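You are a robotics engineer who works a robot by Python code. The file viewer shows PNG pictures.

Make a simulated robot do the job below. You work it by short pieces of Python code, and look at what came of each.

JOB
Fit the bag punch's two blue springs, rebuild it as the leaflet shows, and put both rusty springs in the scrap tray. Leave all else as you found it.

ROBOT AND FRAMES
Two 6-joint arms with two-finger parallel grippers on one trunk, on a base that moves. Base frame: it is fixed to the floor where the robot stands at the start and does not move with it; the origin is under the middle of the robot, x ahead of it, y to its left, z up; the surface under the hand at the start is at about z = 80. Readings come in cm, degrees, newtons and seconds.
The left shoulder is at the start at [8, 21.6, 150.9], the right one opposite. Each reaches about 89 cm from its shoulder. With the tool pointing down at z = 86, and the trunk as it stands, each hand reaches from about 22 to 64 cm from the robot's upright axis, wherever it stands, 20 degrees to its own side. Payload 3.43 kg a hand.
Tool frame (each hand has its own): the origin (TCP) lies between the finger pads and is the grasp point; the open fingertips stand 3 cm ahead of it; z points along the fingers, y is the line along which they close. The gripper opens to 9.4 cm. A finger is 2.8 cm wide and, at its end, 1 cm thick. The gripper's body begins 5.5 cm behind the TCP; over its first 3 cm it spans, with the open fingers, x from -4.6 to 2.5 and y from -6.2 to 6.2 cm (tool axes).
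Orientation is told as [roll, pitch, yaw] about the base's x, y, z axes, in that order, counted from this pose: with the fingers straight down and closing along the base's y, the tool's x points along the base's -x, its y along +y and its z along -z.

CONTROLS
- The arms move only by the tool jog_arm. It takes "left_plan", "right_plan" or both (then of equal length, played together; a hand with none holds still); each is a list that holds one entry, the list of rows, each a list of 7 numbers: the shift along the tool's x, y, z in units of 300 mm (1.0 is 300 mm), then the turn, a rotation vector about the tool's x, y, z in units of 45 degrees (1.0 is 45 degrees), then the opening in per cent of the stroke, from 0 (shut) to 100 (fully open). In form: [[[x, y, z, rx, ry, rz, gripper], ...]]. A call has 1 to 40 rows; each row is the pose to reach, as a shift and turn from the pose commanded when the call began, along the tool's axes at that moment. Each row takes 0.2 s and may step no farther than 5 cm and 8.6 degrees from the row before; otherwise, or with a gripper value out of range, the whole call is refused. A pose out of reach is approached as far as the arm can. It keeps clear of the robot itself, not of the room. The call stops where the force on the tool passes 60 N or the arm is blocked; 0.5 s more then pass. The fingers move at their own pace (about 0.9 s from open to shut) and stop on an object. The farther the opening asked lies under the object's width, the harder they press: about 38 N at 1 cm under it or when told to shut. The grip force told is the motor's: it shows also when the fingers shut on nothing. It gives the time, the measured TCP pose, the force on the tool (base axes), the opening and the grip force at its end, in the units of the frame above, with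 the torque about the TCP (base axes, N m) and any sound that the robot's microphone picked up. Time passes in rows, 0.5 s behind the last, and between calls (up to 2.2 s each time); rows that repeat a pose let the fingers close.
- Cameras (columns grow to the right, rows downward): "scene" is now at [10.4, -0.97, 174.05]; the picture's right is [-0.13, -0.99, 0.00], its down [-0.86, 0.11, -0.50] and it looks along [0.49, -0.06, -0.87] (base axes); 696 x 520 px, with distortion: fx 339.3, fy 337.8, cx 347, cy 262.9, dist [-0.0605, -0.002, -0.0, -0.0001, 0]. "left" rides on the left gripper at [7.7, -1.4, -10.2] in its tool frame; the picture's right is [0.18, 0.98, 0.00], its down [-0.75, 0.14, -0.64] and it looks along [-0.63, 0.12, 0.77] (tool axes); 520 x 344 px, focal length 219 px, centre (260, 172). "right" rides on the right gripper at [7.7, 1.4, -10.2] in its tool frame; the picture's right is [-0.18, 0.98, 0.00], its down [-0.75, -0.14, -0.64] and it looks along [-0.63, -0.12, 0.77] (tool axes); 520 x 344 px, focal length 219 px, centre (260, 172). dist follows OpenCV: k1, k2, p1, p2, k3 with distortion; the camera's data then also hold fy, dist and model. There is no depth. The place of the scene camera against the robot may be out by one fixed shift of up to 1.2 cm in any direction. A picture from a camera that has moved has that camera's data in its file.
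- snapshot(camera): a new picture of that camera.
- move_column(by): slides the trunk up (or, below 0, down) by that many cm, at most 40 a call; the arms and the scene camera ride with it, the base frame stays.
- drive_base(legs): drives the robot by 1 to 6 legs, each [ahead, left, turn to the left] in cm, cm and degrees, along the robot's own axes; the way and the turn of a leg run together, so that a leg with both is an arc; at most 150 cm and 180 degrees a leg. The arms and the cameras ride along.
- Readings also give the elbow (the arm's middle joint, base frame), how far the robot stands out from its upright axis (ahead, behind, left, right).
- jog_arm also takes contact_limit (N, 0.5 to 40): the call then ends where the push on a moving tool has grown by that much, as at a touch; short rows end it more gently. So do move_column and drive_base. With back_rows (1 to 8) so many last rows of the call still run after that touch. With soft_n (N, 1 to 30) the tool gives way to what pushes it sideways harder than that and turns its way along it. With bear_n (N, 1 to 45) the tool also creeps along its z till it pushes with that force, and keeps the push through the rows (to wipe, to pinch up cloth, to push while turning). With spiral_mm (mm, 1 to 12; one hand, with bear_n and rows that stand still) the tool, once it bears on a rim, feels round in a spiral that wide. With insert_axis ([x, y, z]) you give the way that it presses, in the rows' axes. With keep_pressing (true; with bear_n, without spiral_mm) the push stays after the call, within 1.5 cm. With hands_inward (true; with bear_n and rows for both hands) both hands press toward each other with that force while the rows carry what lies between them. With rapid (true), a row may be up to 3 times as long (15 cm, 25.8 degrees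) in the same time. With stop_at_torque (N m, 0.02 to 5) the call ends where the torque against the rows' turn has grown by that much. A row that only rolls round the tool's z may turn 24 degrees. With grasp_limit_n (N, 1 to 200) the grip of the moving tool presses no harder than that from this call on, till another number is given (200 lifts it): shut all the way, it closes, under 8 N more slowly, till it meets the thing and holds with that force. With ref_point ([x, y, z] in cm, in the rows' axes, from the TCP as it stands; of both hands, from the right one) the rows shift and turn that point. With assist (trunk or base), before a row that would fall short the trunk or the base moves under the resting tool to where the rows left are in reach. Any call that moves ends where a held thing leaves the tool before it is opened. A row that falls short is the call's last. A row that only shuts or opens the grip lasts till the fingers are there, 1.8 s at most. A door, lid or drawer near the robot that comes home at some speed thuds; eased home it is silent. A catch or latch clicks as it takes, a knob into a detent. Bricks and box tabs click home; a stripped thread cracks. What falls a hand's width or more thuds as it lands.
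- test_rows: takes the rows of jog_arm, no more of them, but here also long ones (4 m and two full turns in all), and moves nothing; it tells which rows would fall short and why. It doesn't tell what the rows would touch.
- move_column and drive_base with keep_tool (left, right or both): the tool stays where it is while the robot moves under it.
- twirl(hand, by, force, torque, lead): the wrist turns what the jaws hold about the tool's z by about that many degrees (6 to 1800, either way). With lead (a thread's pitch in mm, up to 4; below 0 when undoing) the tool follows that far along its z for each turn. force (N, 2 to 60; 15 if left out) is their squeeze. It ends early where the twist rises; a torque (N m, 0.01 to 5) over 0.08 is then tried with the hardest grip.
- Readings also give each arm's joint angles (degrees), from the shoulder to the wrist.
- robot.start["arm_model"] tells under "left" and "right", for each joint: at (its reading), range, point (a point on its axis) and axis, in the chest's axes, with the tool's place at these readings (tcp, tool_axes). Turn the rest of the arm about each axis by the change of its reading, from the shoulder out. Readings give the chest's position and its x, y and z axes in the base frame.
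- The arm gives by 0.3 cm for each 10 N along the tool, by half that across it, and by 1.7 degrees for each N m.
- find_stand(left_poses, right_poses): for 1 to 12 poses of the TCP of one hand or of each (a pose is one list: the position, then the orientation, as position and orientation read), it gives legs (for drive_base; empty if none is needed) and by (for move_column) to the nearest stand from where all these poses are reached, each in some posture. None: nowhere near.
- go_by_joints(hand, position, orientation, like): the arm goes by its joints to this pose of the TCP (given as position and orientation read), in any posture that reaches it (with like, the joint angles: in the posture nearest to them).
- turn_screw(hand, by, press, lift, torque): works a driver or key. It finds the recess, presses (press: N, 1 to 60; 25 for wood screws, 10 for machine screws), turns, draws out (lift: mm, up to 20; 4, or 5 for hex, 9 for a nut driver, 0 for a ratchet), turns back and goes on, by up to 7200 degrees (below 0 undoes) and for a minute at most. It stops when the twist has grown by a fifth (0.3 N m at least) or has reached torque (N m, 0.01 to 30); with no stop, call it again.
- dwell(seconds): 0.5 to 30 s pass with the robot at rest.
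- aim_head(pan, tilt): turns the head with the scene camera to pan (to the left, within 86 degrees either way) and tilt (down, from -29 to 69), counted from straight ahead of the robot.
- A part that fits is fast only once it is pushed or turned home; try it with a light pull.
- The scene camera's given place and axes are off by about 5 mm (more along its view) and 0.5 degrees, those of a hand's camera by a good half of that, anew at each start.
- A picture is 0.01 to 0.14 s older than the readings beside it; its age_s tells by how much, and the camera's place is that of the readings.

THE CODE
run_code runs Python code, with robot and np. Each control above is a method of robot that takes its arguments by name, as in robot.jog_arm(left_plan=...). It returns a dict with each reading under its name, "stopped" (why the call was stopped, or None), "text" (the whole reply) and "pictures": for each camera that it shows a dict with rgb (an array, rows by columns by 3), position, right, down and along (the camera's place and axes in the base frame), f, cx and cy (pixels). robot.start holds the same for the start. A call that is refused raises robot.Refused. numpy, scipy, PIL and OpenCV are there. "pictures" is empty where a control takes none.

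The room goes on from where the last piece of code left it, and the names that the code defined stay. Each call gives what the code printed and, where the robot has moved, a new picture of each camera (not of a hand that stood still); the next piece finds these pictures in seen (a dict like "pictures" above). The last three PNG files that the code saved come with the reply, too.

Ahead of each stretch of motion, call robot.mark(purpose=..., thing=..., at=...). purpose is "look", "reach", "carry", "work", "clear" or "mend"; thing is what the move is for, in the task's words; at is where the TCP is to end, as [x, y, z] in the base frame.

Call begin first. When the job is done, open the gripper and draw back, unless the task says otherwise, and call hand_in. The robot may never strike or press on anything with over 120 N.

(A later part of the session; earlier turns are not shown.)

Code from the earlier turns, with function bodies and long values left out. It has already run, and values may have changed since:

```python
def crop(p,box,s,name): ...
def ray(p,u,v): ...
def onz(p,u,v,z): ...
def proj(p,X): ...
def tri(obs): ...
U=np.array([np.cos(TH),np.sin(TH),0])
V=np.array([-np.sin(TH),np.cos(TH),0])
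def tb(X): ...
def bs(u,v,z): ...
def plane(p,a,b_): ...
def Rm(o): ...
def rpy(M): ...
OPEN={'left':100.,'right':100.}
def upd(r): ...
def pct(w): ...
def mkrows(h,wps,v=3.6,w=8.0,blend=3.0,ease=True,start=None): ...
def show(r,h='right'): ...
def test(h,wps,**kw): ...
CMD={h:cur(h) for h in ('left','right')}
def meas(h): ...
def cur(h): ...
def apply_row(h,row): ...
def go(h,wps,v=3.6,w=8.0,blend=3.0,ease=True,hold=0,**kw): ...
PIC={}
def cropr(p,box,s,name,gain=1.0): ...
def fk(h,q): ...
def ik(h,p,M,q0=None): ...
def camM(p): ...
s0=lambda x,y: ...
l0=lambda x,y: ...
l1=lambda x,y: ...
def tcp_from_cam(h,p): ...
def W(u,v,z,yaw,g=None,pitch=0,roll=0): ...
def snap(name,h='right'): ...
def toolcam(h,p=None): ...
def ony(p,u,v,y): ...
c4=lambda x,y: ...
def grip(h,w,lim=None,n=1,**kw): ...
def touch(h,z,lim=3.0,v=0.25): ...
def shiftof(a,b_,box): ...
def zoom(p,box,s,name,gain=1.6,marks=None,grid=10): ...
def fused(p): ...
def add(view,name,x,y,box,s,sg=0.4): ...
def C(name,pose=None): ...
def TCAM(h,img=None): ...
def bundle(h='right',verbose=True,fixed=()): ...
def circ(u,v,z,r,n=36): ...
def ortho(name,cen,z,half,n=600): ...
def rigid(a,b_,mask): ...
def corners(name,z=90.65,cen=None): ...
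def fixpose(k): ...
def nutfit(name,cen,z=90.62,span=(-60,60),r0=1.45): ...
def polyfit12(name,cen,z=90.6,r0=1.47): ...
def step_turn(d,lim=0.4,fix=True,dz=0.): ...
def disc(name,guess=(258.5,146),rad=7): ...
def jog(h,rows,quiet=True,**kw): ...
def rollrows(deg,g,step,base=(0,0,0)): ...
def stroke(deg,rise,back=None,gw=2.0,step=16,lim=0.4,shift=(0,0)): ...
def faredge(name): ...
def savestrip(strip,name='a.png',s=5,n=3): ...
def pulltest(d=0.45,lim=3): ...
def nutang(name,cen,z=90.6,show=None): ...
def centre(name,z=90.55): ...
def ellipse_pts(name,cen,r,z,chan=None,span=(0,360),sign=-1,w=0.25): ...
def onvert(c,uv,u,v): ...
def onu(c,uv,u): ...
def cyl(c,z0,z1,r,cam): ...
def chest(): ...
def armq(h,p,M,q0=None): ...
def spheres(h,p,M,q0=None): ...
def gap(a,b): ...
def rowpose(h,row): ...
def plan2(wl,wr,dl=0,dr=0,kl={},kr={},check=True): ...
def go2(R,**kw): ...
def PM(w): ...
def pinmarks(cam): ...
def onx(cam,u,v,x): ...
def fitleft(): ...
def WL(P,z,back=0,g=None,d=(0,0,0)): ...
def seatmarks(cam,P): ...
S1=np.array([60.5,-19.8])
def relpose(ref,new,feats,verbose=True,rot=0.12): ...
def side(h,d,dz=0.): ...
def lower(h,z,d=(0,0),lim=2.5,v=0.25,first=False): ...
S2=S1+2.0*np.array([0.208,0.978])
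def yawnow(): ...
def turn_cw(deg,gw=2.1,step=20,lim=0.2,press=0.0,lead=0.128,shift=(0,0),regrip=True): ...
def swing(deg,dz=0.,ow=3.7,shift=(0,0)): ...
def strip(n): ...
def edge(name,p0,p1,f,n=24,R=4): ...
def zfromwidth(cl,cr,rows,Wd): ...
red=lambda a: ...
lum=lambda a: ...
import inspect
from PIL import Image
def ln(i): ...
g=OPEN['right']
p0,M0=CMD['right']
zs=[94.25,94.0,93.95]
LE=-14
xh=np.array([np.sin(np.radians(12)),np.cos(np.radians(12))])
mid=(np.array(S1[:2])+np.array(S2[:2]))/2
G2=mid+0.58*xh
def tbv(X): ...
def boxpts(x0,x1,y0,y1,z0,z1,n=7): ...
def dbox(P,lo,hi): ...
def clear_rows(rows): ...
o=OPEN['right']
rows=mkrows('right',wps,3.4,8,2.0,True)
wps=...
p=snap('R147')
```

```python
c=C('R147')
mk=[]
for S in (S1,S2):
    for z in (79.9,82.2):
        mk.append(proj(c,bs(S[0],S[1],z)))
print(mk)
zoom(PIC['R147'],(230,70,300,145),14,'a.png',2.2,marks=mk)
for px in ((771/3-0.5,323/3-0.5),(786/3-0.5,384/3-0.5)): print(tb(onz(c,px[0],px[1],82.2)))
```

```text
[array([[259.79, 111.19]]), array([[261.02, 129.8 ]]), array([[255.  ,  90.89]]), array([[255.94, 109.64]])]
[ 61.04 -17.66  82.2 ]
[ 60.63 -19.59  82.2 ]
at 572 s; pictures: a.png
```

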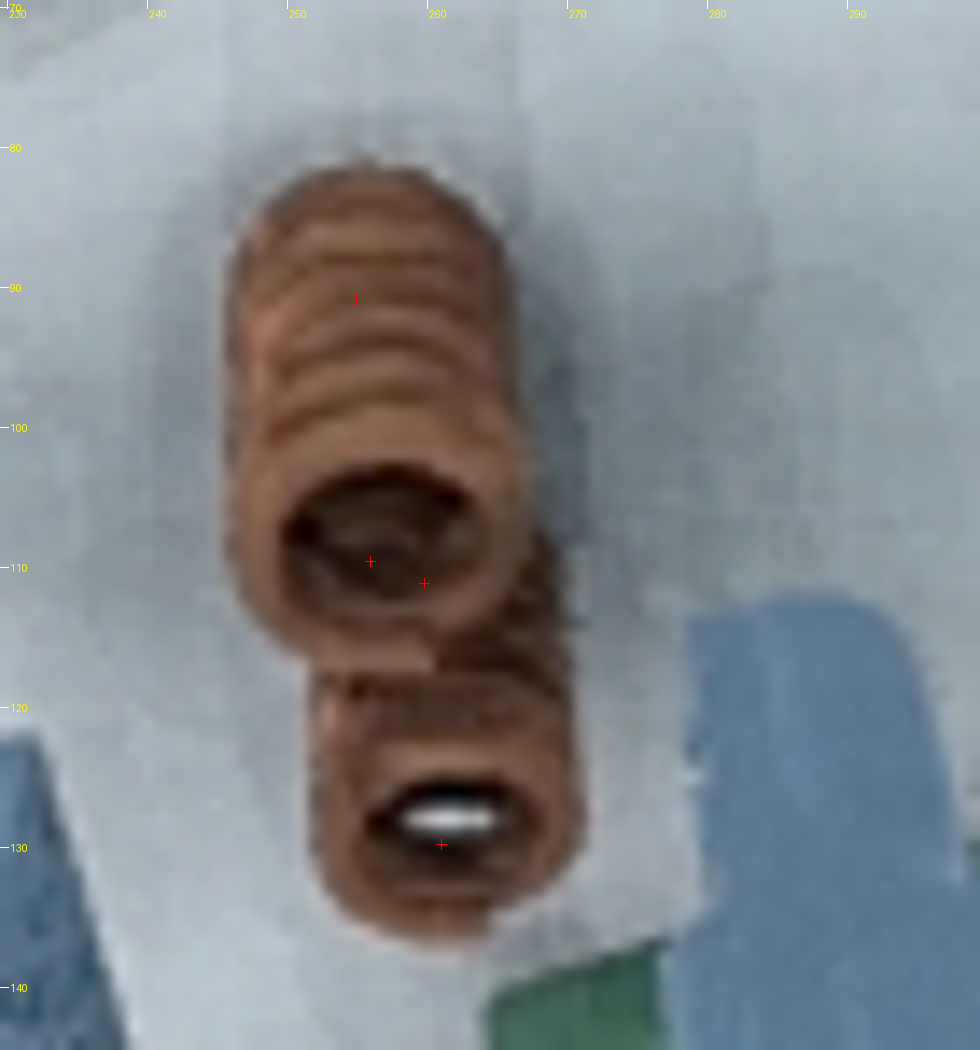

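```python
r=go('right',[W(60.93,-18.03,83.7,-102,2.9,pitch=LE)],v=1.2,contact_limit=5)
p=snap('R148');c=C('R148')
mk=[]
pp,M=fused(p)
for x in (-1.4,0,1.4):
    for z in (3.2,1.6):
        mk.append(proj(c,pp+M@np.array([x,0,z])))
zoom(p,(200,90,320,210),9,'a.png',2.2,marks=mk)
```

```text
stopped: None | t 574.2 | pos [63.32, -2.58, 83.8] tb [ 60.72 -18.14  83.8 ] ori [-0.4, -14.0, -87.7] F [0.1, -0.4, 0.7] T [-0.03, 0.0, 0.0] w 2.87 ff 0.0 j [-25.9, 28.3, 0.0, 51.8, -10.8, -89.0, 129.0] chest [11.04, -11.64, 142.91]
   > right joints allow a turn about the tool's z of: [40.0, -300.0]
   meas-cmd [-0.18 -0.16  0.1 ] [-0.02  0.39 -0.1 ]
R148 cam-derived minus cmd [-0.15 -0.1  -0.11] [ 0.03  0.26 -0.26]
at 574 s; pictures: scene, right, a.png
```

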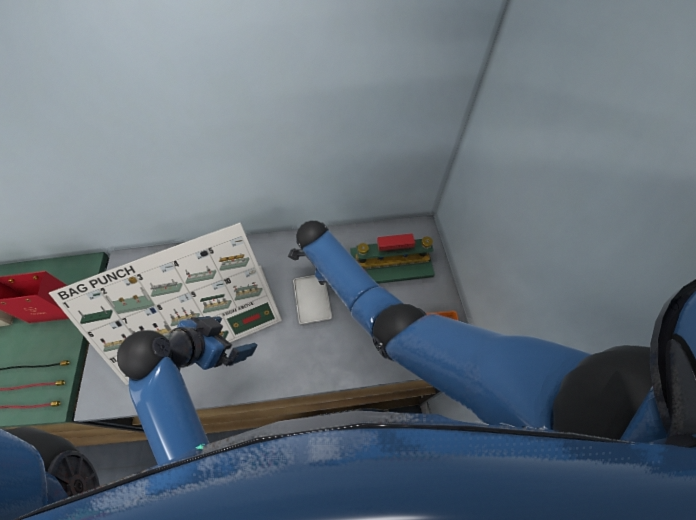

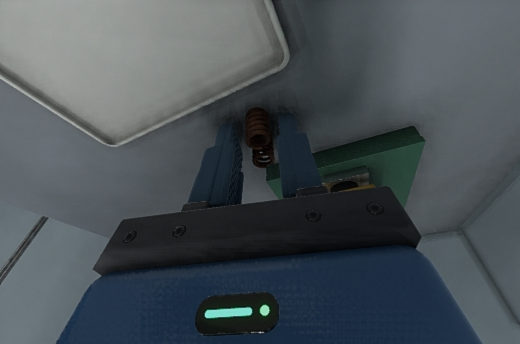

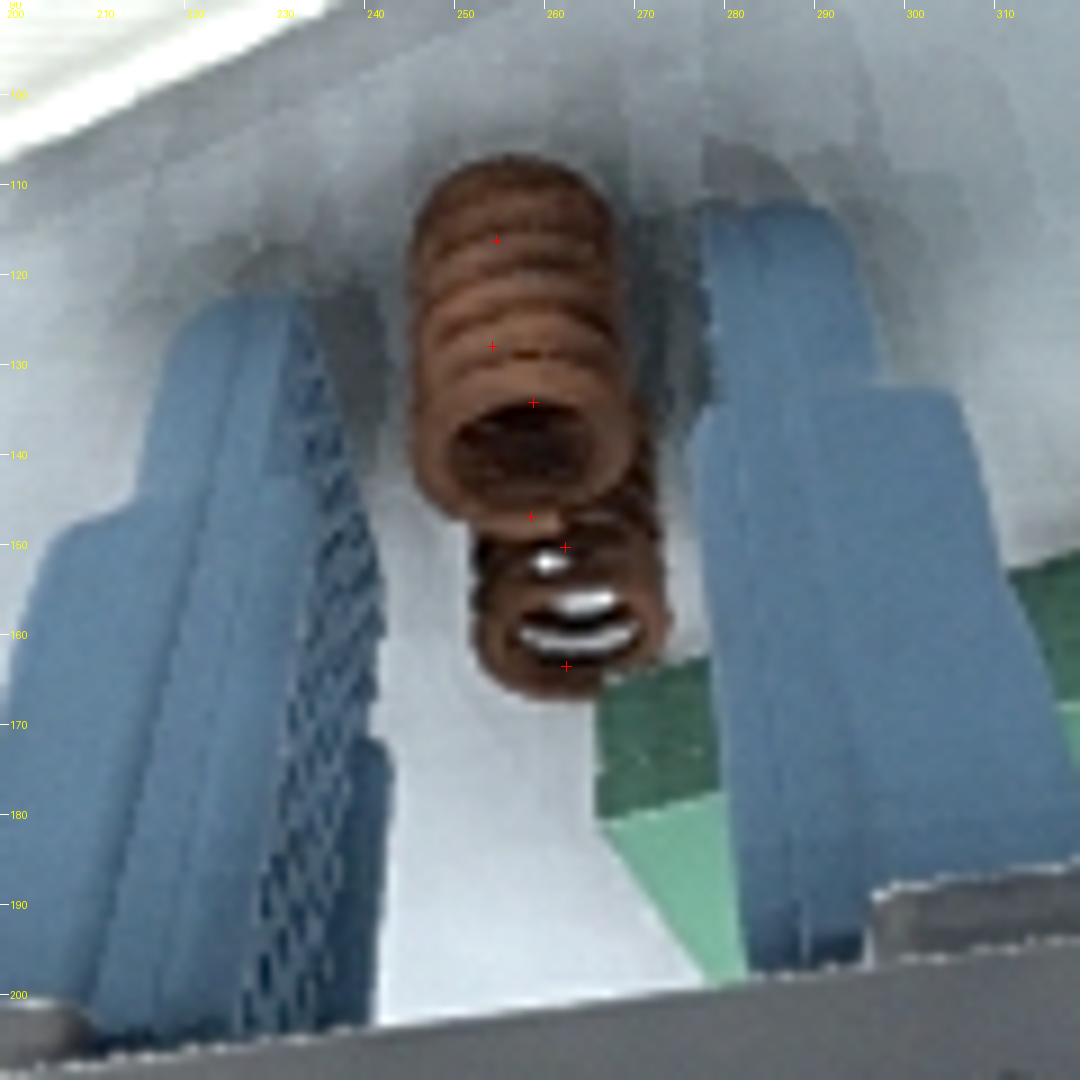

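```python
for px in ((257.6,139),(262.8,159.3)):
    X=onz(c,px[0],px[1],82.2);print(tb(X),'top in tool',(M.T@(X-pp)).round(2),'bottom',(M.T@(X-[0,0,2.3]-pp)).round(2))
X=onz(c,256.5,106.6,79.9);print(tb(X),(M.T@(X-pp)).round(2))
```

```text
[ 60.99 -17.7   82.2 ] top in tool [0.74 0.08 1.36] bottom [1.3  0.09 3.59]
[ 60.54 -19.68  82.2 ] top in tool [-1.23  0.06  1.85] bottom [-0.67  0.07  4.08]
[ 61.26 -17.09  79.9 ] [1.93 0.23 3.43]
at 574 s; pictures: none, as the robot has not moved
```

```python
r=grip('right',1.0)
p=snap('R149')
zoom(p,(200,90,320,210),9,'a.png',2.2)
```

```text
stopped: None | t 575.0 | pos [63.34, -2.57, 83.77] tb [ 60.74 -18.14  83.77] ori [-0.4, -14.0, -87.7] F [0.1, 0.0, -0.5] T [-0.01, -0.05, -0.03] w 1.54 ff 20.2 j [-25.9, 28.3, 0.0, 51.6, -10.8, -88.9, 129.0] chest [11.04, -11.64, 142.91]
   > right joints allow a turn about the tool's z of: [40.0, -300.0]
R149 cam-derived minus cmd [-0.13 -0.09 -0.14] [ 0.04  0.26 -0.26]
at 575 s; pictures: scene, right, a.png
```

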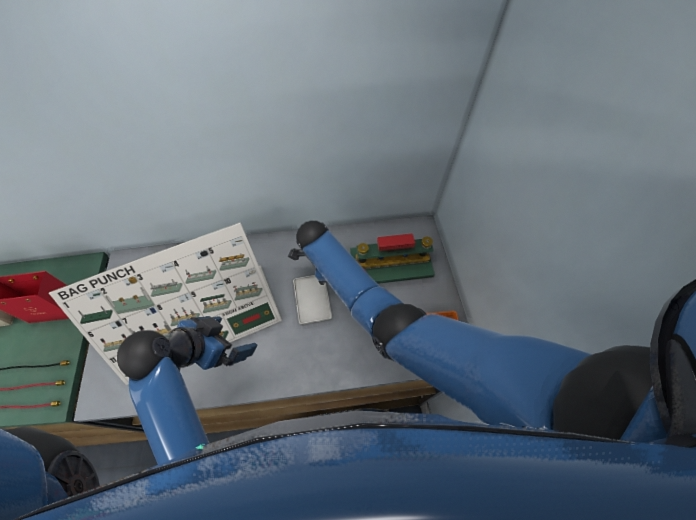

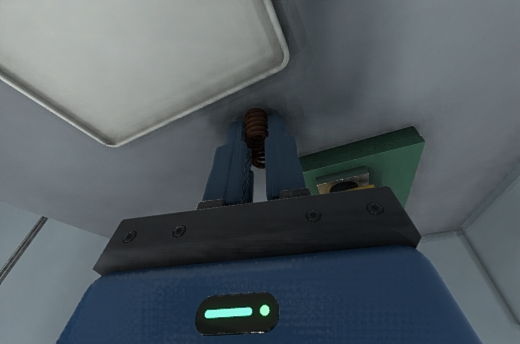

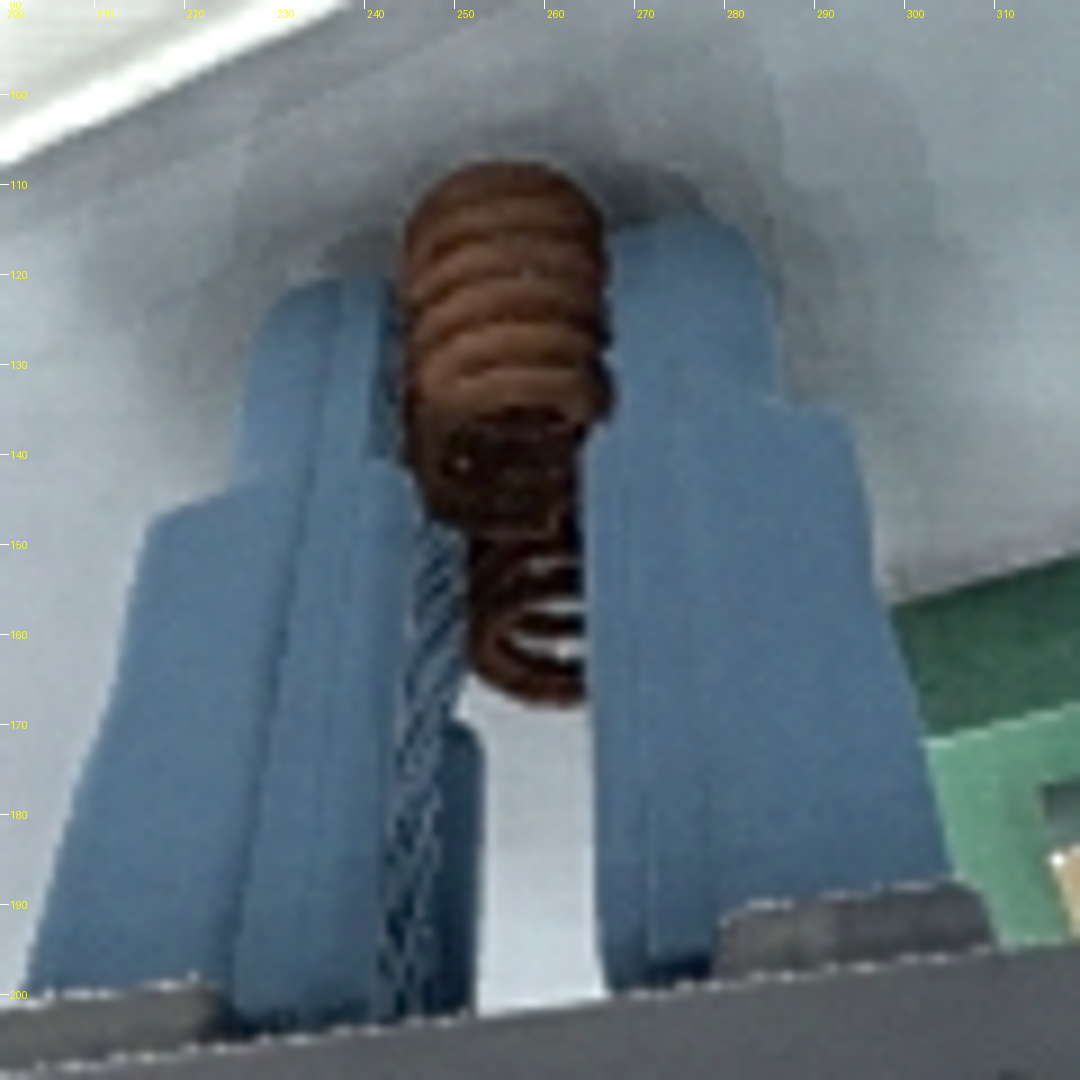

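```python
robot.mark(purpose='carry',thing='rusty springs',at=[float(a) for a in bs(42.2,-41,83.9)])
r=go('right',[W(60.75,-18.0,85.0,-102,pitch=LE)],v=1.0)
p=snap('R150')
zoom(p,(200,90,320,210),9,'a.png',2.2)
```

```text
stopped: None | t 576.1 | pos [63.25, -2.52, 84.91] tb [ 60.67 -18.06  84.91] ori [-0.4, -14.0, -87.7] F [-0.3, -0.4, -0.8] T [-0.01, 0.0, -0.06] w 1.54 ff 20.2 j [-25.9, 27.3, 0.0, 55.8, -10.8, -92.0, 128.5] chest [11.05, -11.64, 142.91]
   > right joints allow a turn about the tool's z of: [40.0, -300.0]
   meas-cmd [-0.06 -0.08 -0.09] [-0.02  0.39 -0.1 ]
R150 cam-derived minus cmd [-0.11 -0.02 -0.13] [ 0.12  0.27 -0.26]
at 576 s; pictures: scene, right, a.png
```

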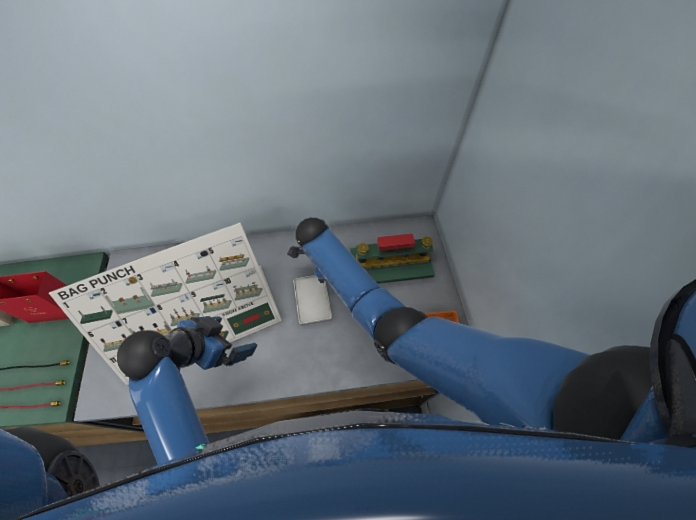

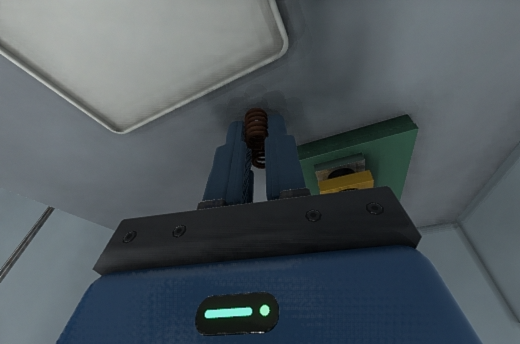

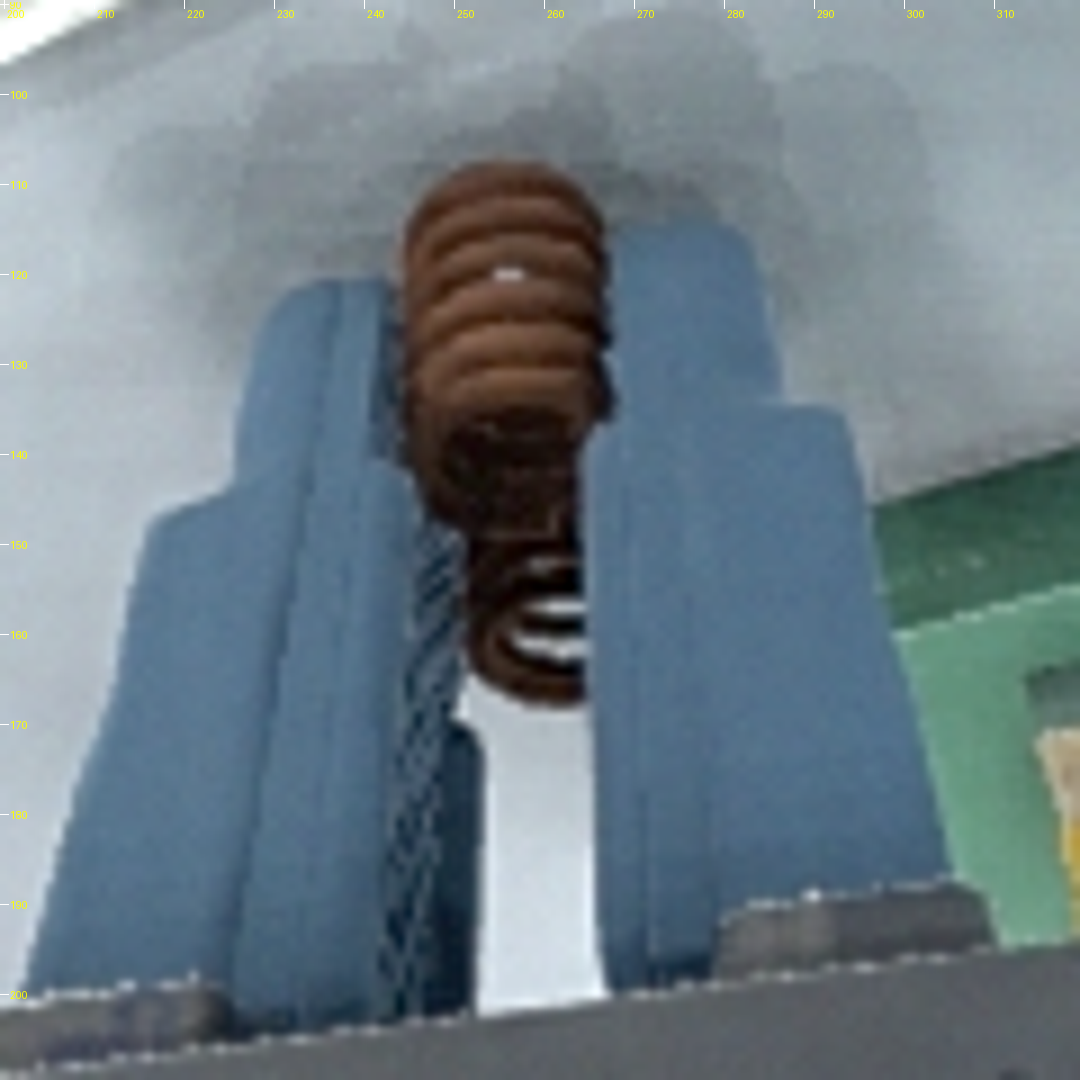

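```python
wps=[W(53,-20,87.6,-102,pitch=LE),W(44.5,-31,88.6,-98,pitch=LE),W(42.1,-40.8,88.4,-94,pitch=LE),W(42.1,-41.2,85.2,-94,pitch=LE)]
rows=mkrows('right',wps,3.2,8,2.5,True);clear_rows(rows)
test('right',wps);R=plan2(None,wps)
```

```text
[ 59.33 -18.37  85.48] 1.0 fingers [11.1, 6.0, 4.6, 1.7] body [7.2, 2.3, 3.1, 9.5]
[ 56.5  -19.1   86.43] 1.0 fingers [11.3, 7.4, 6.0, 1.9] body [6.7, 3.3, 3.9, 10.3]
[ 53.72 -20.03  87.31] 1.0 fingers [12.1, 9.4, 8.2, 4.0] body [7.1, 5.6, 5.6, 10.9]
[ 51.45 -22.01  87.78] 1.0 fingers [12.6, 11.1, 10.0, 5.6] body [7.7, 7.2, 6.9, 10.9]
[ 49.57 -24.44  88.  ] 1.0 fingers [13.3, 12.5, 11.6, 7.4] body [8.7, 8.4, 7.9, 10.9]
[ 47.7  -26.86  88.22] 1.0 fingers [14.5, 14.3, 13.5, 9.3] body [10.0, 9.9, 9.5, 11.6]
[ 45.83 -29.29  88.44] 1.0 fingers [16.0, 16.2, 15.4, 11.1] body [11.5, 11.8, 11.4, 12.6]
[ 44.36 -31.98  88.56] 1.0 fingers [17.2, 17.9, 16.8, 12.6] body [12.6, 13.4, 12.8, 13.4]
[ 43.53 -34.94  88.52] 1.0 fingers [18.1, 19.4, 17.7, 13.4] body [13.5, 14.9, 13.7, 13.9]
[ 42.8  -37.93  88.46] 1.0 fingers [18.9, 21.1, 18.5, 14.1] body [14.3, 16.7, 14.4, 14.4]
[ 42.14 -40.7   87.75] 1.0 fingers [19.6, 22.8, 19.1, 14.6] body [15.0, 18.5, 14.9, 14.3]
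[ 42.1  -41.1   85.96] 1.0 fingers [19.6, 23.0, 19.1, 14.5] body [15.0, 18.5, 14.7, 13.1]
[ 42.1 -41.2  85.2] 1.0 fingers [19.6, 23.0, 19.1, 14.5] body [15.0, 18.4, 14.6, 12.6]
12 rows; every row is in reach
rows {'left': 1, 'right': 12} gap [18.5, 18.0, 16.6, 16.7, 17.7, 19.2, 21.3, 24.1, 27.1, 30.1, 30.0, 29.9] wall 7.1 ikerr 0.0 q [ 18. -23.   0. 136.  26. -96. -54.] [  1. -14.   0. 108. -14. -94.  92.]
at 576 s; pictures: scene
```

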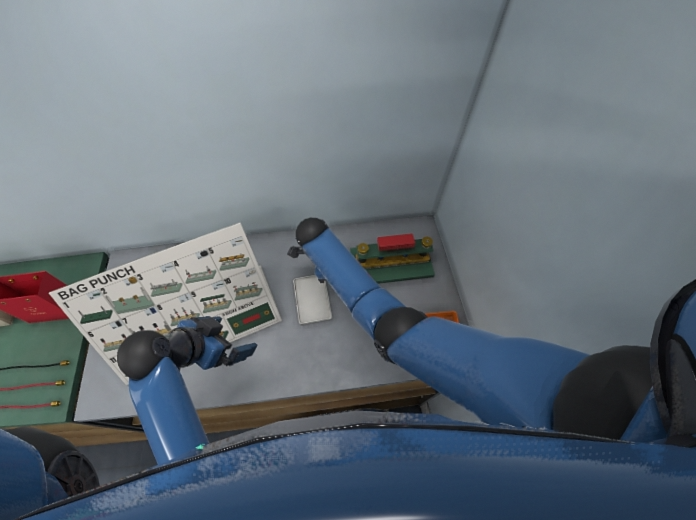

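```python
r=go('right',wps,v=3.2,blend=2.5)
p=snap('R151')
Image.fromarray(p['rgb']).resize((1560,1032),Image.LANCZOS).save('a.png')
```

```text
stopped: None | t 579.0 | pos [51.03, -29.8, 85.17] tb [ 42.09 -41.48  85.17] ori [-0.3, -14.1, -79.9] F [1.1, 0.1, -0.3] T [0.0, 0.02, 0.02] w 1.54 ff 20.6 j [2.0, -14.3, 0.0, 107.7, -14.1, -94.1, 91.2] chest [11.06, -11.64, 142.91]
   > right joints allow a turn about the tool's z of: [80.0, -260.0]
   meas-cmd [ 0.06 -0.28 -0.03] [-0.15  0.27 -0.27]
R151 cam-derived minus cmd [-0.11 -0.23 -0.04] [-0.01  0.21 -0.28]
at 579 s; pictures: scene, right, a.png
```

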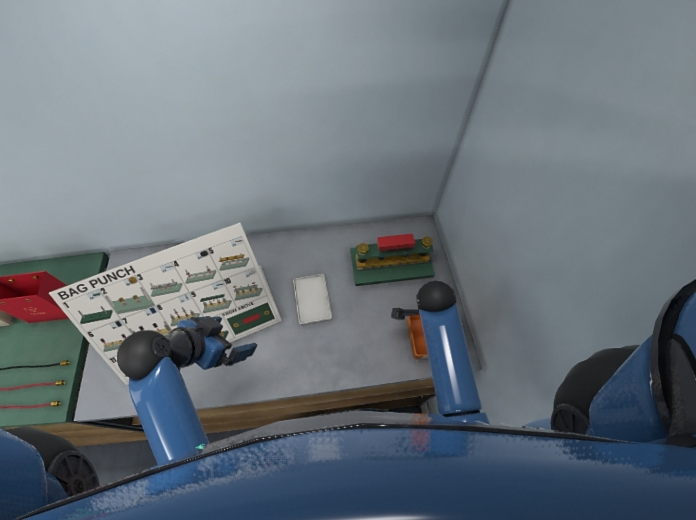

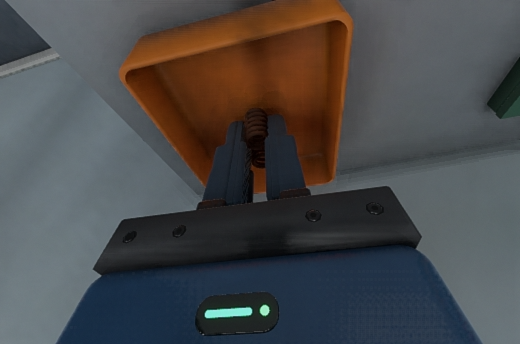

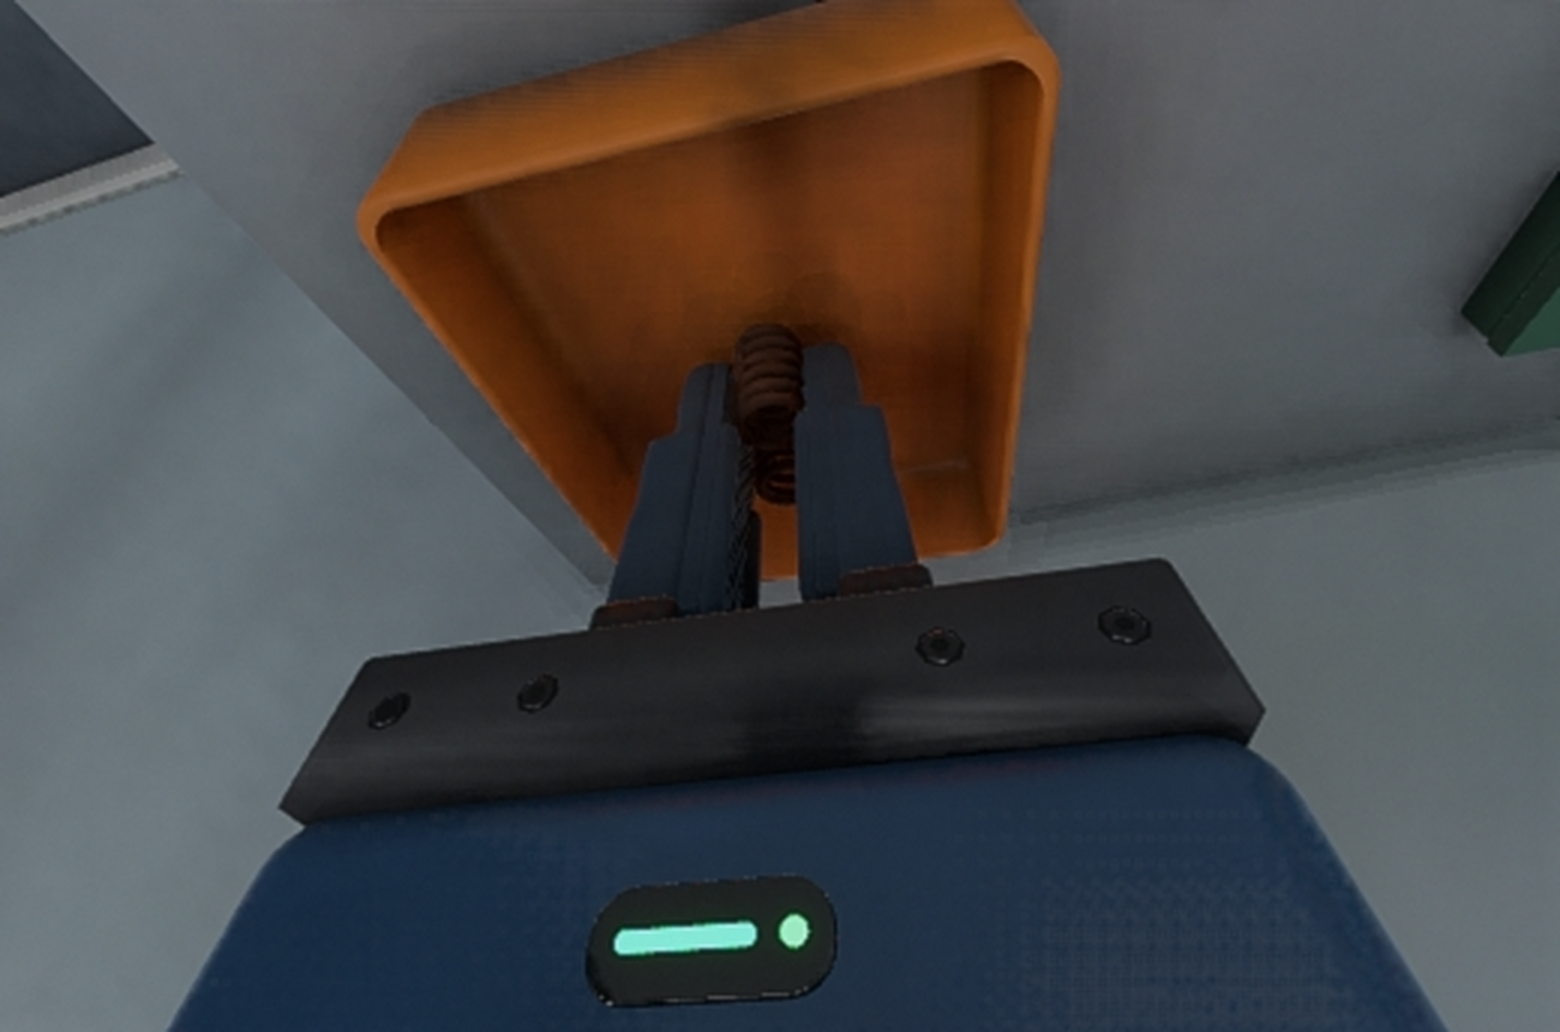

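```python
r=lower('right',83.55,lim=2.5,v=0.25)
p=snap('R152')
zoom(p,(200,90,320,210),9,'a.png',2.5)
```

```text
stopped: stopped in row 7 (right hand): the force on the tool changed | t 580.9 tb [ 41.95 -41.42  84.02] F [-0.2, -0.4, 0.2] T [-0.05, 0.01, 0.02] w 1.54 cmd [ 42.1  -41.2   84.09] []
R152 cam-derived minus cmd [-0.01 -0.14 -0.03] [-0.1   0.2  -0.25]
at 581 s; pictures: scene, right, a.png
```

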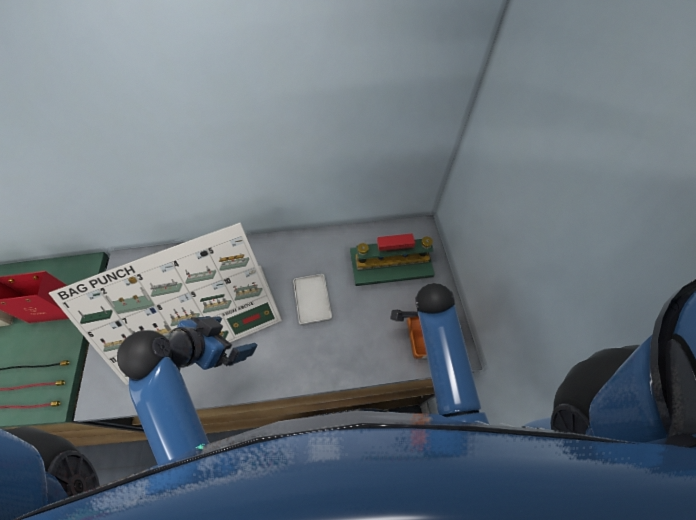

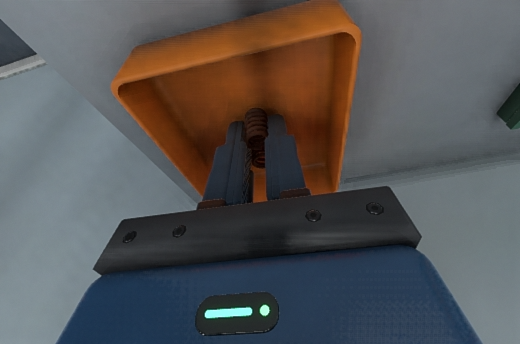

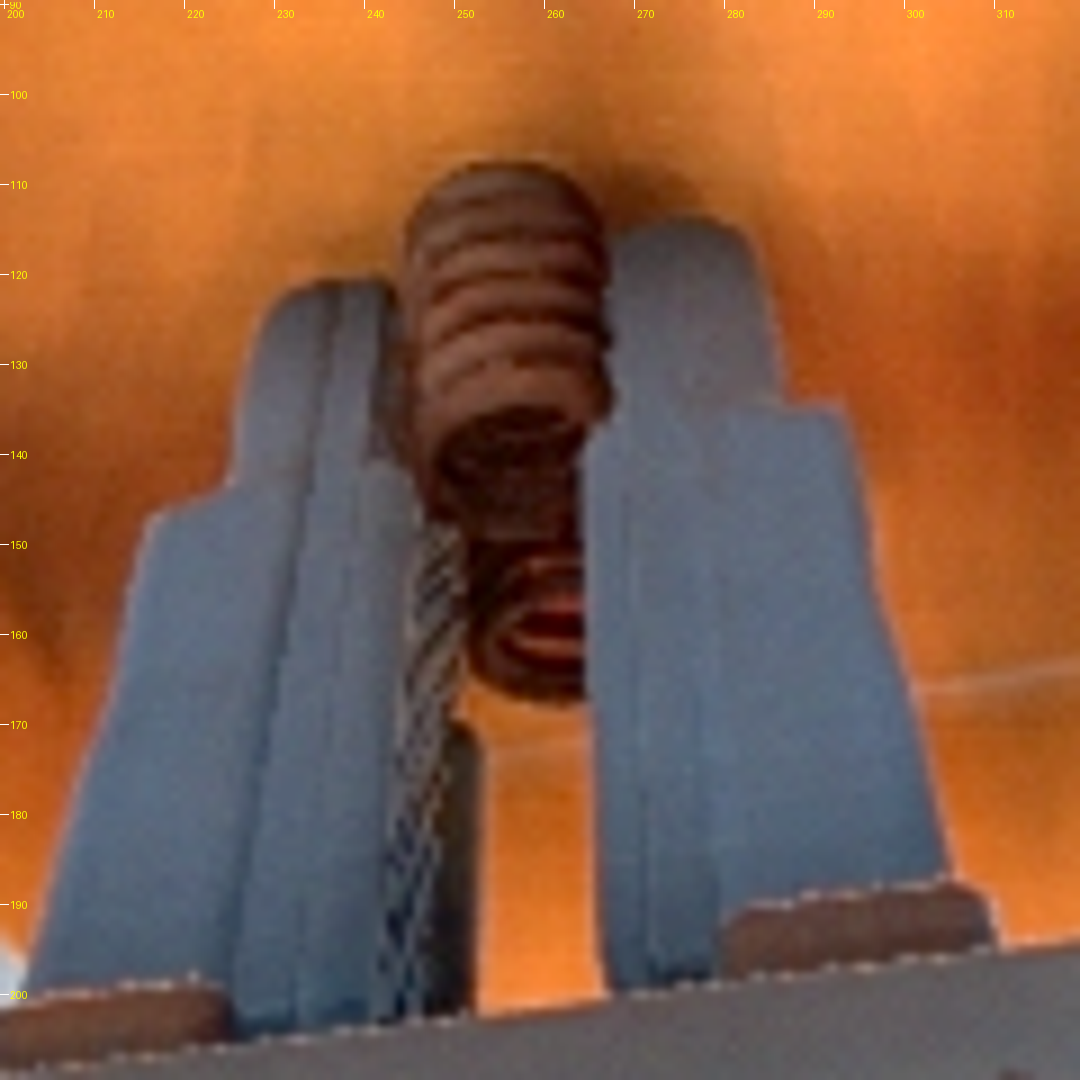

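```python
o=OPEN['right'];OPEN['right']=pct(3.4)
wb=[W(42.1,-40.8,89.5,-94,3.6,pitch=LE),W(39.5,-26,96,-50,9.4,pitch=-22)]
test('right',wb);R=plan2(None,wb);clear_rows(mkrows('right',wb,3.6,8,2.0,True))
OPEN['right']=o
```

```text
9 rows; every row is in reach
rows {'left': 1, 'right': 9} gap [30.0, 29.8, 27.4, 24.6, 21.9, 19.6, 17.6, 16.6, 16.2] wall 7.0 ikerr 0.0 q [ 18. -23.   0. 136.  26. -96. -54.] [ -40.  -16.    0.  127.  -23. -109.   81.]
[ 42.1  -41.07  85.81] 3.5 fingers [18.4, 21.9, 17.9, 13.2] body [15.0, 18.4, 14.6, 13.0]
[ 42.03 -40.42  89.15] 3.6 fingers [18.4, 21.9, 18.0, 13.8] body [15.1, 18.7, 15.4, 15.4]
[ 41.66 -38.31  90.59] 4.6 fingers [18.4, 21.0, 17.8, 14.1] body [16.1, 18.4, 16.7, 17.1]
[ 41.22 -35.77  91.71] 5.6 fingers [18.1, 20.2, 17.5, 14.6] body [16.7, 18.7, 18.0, 18.6]
[ 40.77 -33.23  92.82] 6.6 fingers [17.8, 19.4, 17.4, 15.0] body [17.5, 19.6, 18.9, 20.1]
[ 40.32 -30.69  93.94] 7.6 fingers [17.7, 18.5, 17.4, 15.6] body [18.4, 20.1, 20.0, 21.7]
[ 39.88 -28.16  95.05] 8.6 fingers [18.0, 18.3, 17.7, 16.4] body [19.7, 21.0, 21.2, 23.2]
[ 39.61 -26.63  95.72] 9.2 fingers [18.6, 18.5, 17.9, 16.9] body [20.8, 21.7, 21.9, 24.0]
[ 39.5 -26.   96. ] 9.4 fingers [18.9, 18.6, 18.1, 17.2] body [21.3, 22.1, 22.2, 24.4]
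at 581 s; pictures: scene
```

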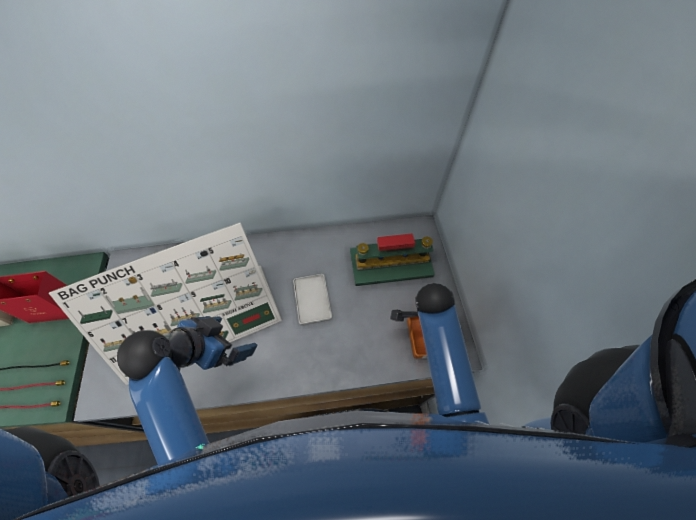

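```python
robot.mark(purpose='clear',thing='rusty springs',at=[float(a) for a in bs(39.5,-26,96)])
r=grip('right',3.4)
p=snap('R153')
r=go('right',wb,v=3.6,blend=2.0)
p=snap('R154')
Image.fromarray(p['rgb']).resize((1560,1032),Image.LANCZOS).save('a.png')
s=robot.snapshot(camera='scene')['pictures']['scene'];SF=s
zoom(s,(280,205,490,385),6,'b.png',1.4,grid=0)
```

```text
stopped: None | t 581.6 | pos [50.88, -29.78, 83.99] tb [ 41.95 -41.42  83.99] ori [-0.3, -14.0, -79.9] F [0.3, 0.3, -0.4] T [0.01, -0.02, -0.02] w 3.45 ff 0.1 j [2.0, -14.1, 0.0, 105.6, -14.0, -92.2, 91.7] chest [11.03, -11.65, 142.91]
   > right joints allow a turn about the tool's z of: [80.0, -260.0]
R153 cam-derived minus cmd [-0.01 -0.13 -0.06] [-0.1   0.18 -0.25]
stopped: None | t 583.8 | pos [44.61, -15.74, 96.02] tb [ 39.34 -26.27  96.02] ori [0.0, -22.0, -35.8] F [0.5, -0.1, 0.0] T [-0.01, 0.01, 0.02] w 9.4 ff 0.1 j [-39.5, -17.0, 0.0, 127.9, -23.3, -109.1, 81.4] chest [11.03, -11.65, 142.91]
   > right joints allow a turn about the tool's z of: [90.0, -250.0]
   meas-cmd [-0.09 -0.3   0.02] [ 0.  -0.  -0.1]
R154 cam-derived minus cmd [-0.15 -0.17 -0.05] [ 0.08  0.09 -0.17]
at 584 s; pictures: scene, right, a.png, b.png
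```

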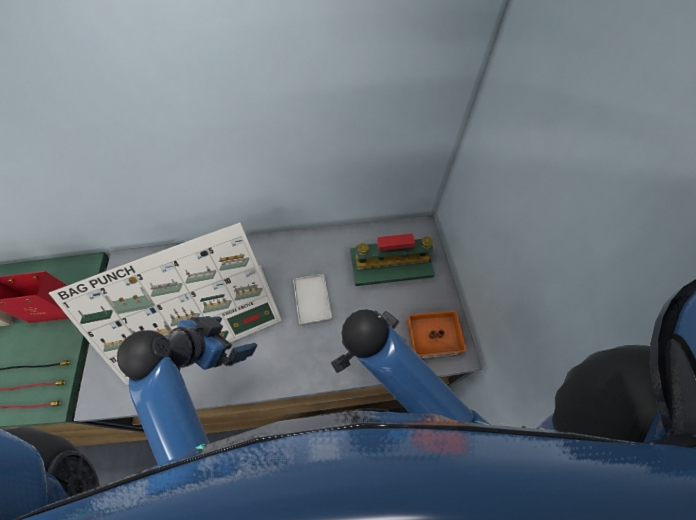

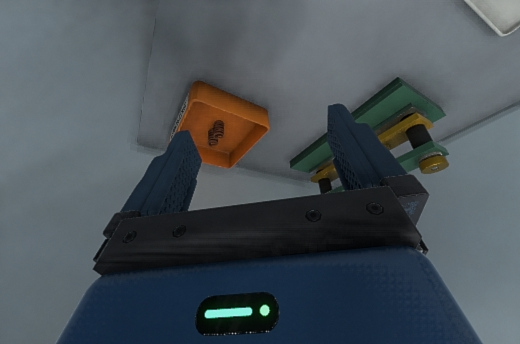

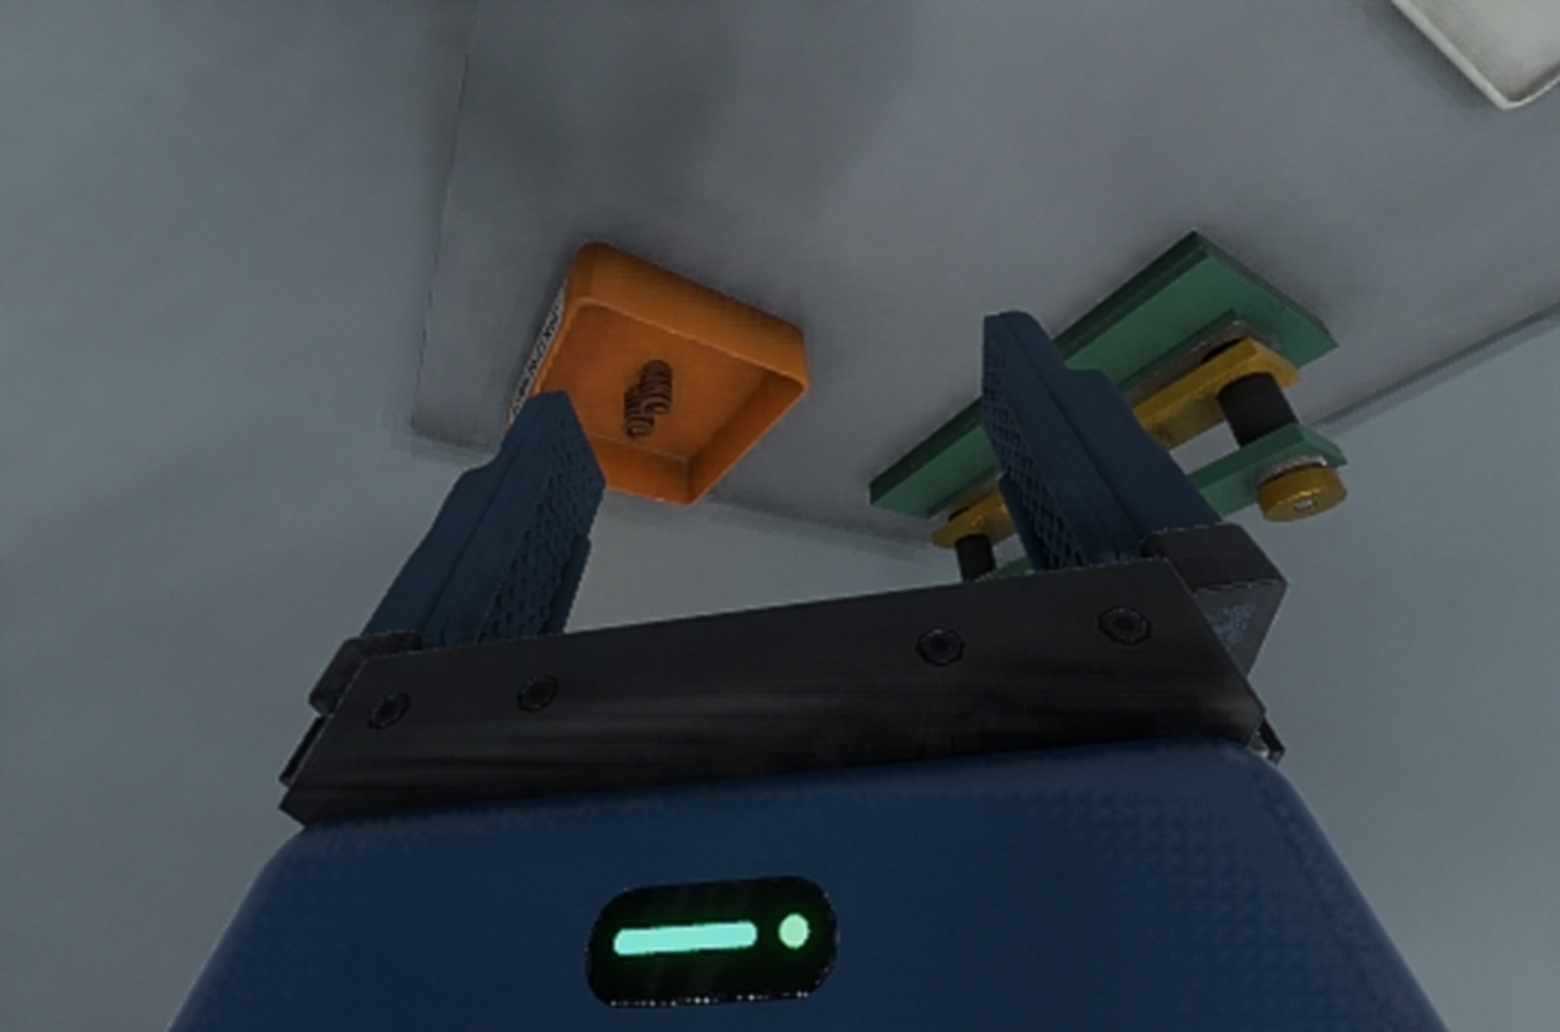

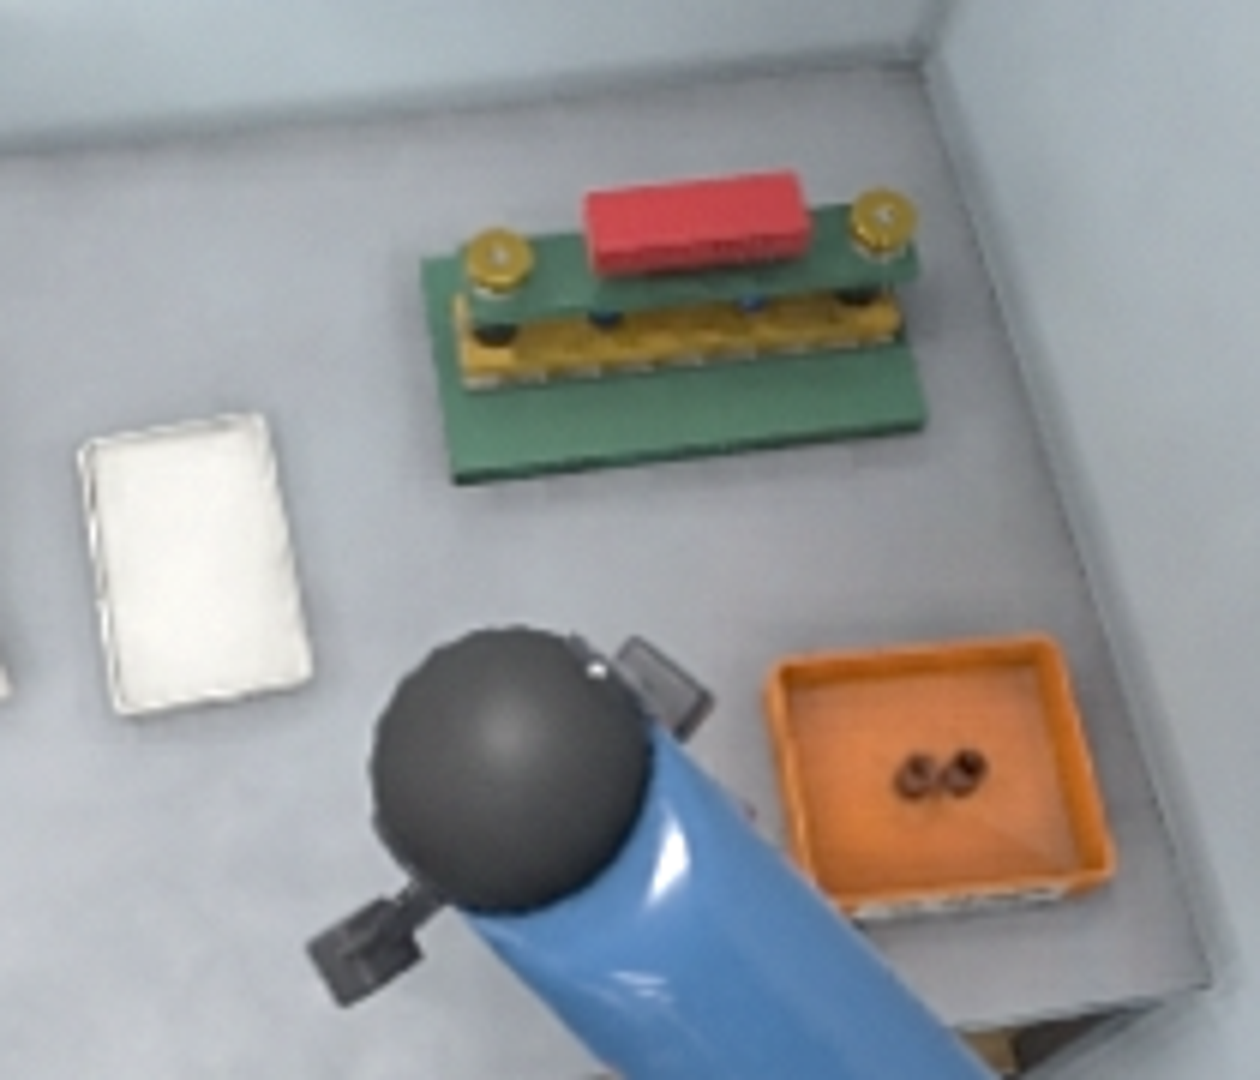

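```python
import cv2
for k in ('S1','S3'): print(k,np.round(PIC[k]['position'],2),np.round(PIC[k]['along'],3))
print(np.round(SF['position'],2),np.round(SF['along'],3))
def rect(p,z,u0,u1,v0,v1,s=30):
    us=np.arange(u1,u0,-1/s);vs=np.arange(v1,v0,-1/s)
    UU,VV=np.meshgrid(us,vs,indexing='ij')
    X=bs(0,0,z)[None,None]+UU[...,None]*U+VV[...,None]*V-np.array(p['position'])
    d=X@np.array(p['along']);x=X@np.array(p['right'])/d;y=X@np.array(p['down'])/d;r2=x*x+y*y;k=1-0.0605*r2-0.002*r2*r2
    im=cv2.remap(p['rgb'],(339.3*x*k+347).astype(np.float32),(337.8*y*k+262.9).astype(np.float32),cv2.INTER_CUBIC)
    return (255*np.clip(im/255*1.4,0,1)**0.8).astype(np.uint8)
A=rect(PIC['S3'],90,50,72,-50,-16);B=rect(SF,90,50,72,-50,-16)
Image.fromarray(np.vstack([A,B])).save('a.png')
A=rect(PIC['S3'],80,25,80,-55,60,11);B=rect(SF,80,25,80,-55,60,11)
Image.fromarray(np.vstack([A,B])).save('b.png')
l=snap('L155','left');zoom(l,(150,90,290,220),8,'c.png',2.0,grid=0)
```

```text
S1 [ 10.38  -0.99 174.05] [ 0.49 -0.07 -0.87]
S3 [ 21.4   -9.94 166.1 ] [ 0.49  0.06 -0.87]
[ 21.44  -9.95 166.09] [ 0.49  0.06 -0.87]
L155 cam-derived minus cmd [-0.12 -0.04 -0.13] [-0.03  0.15 -0.06]
at 584 s; pictures: a.png, b.png, c.png
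```

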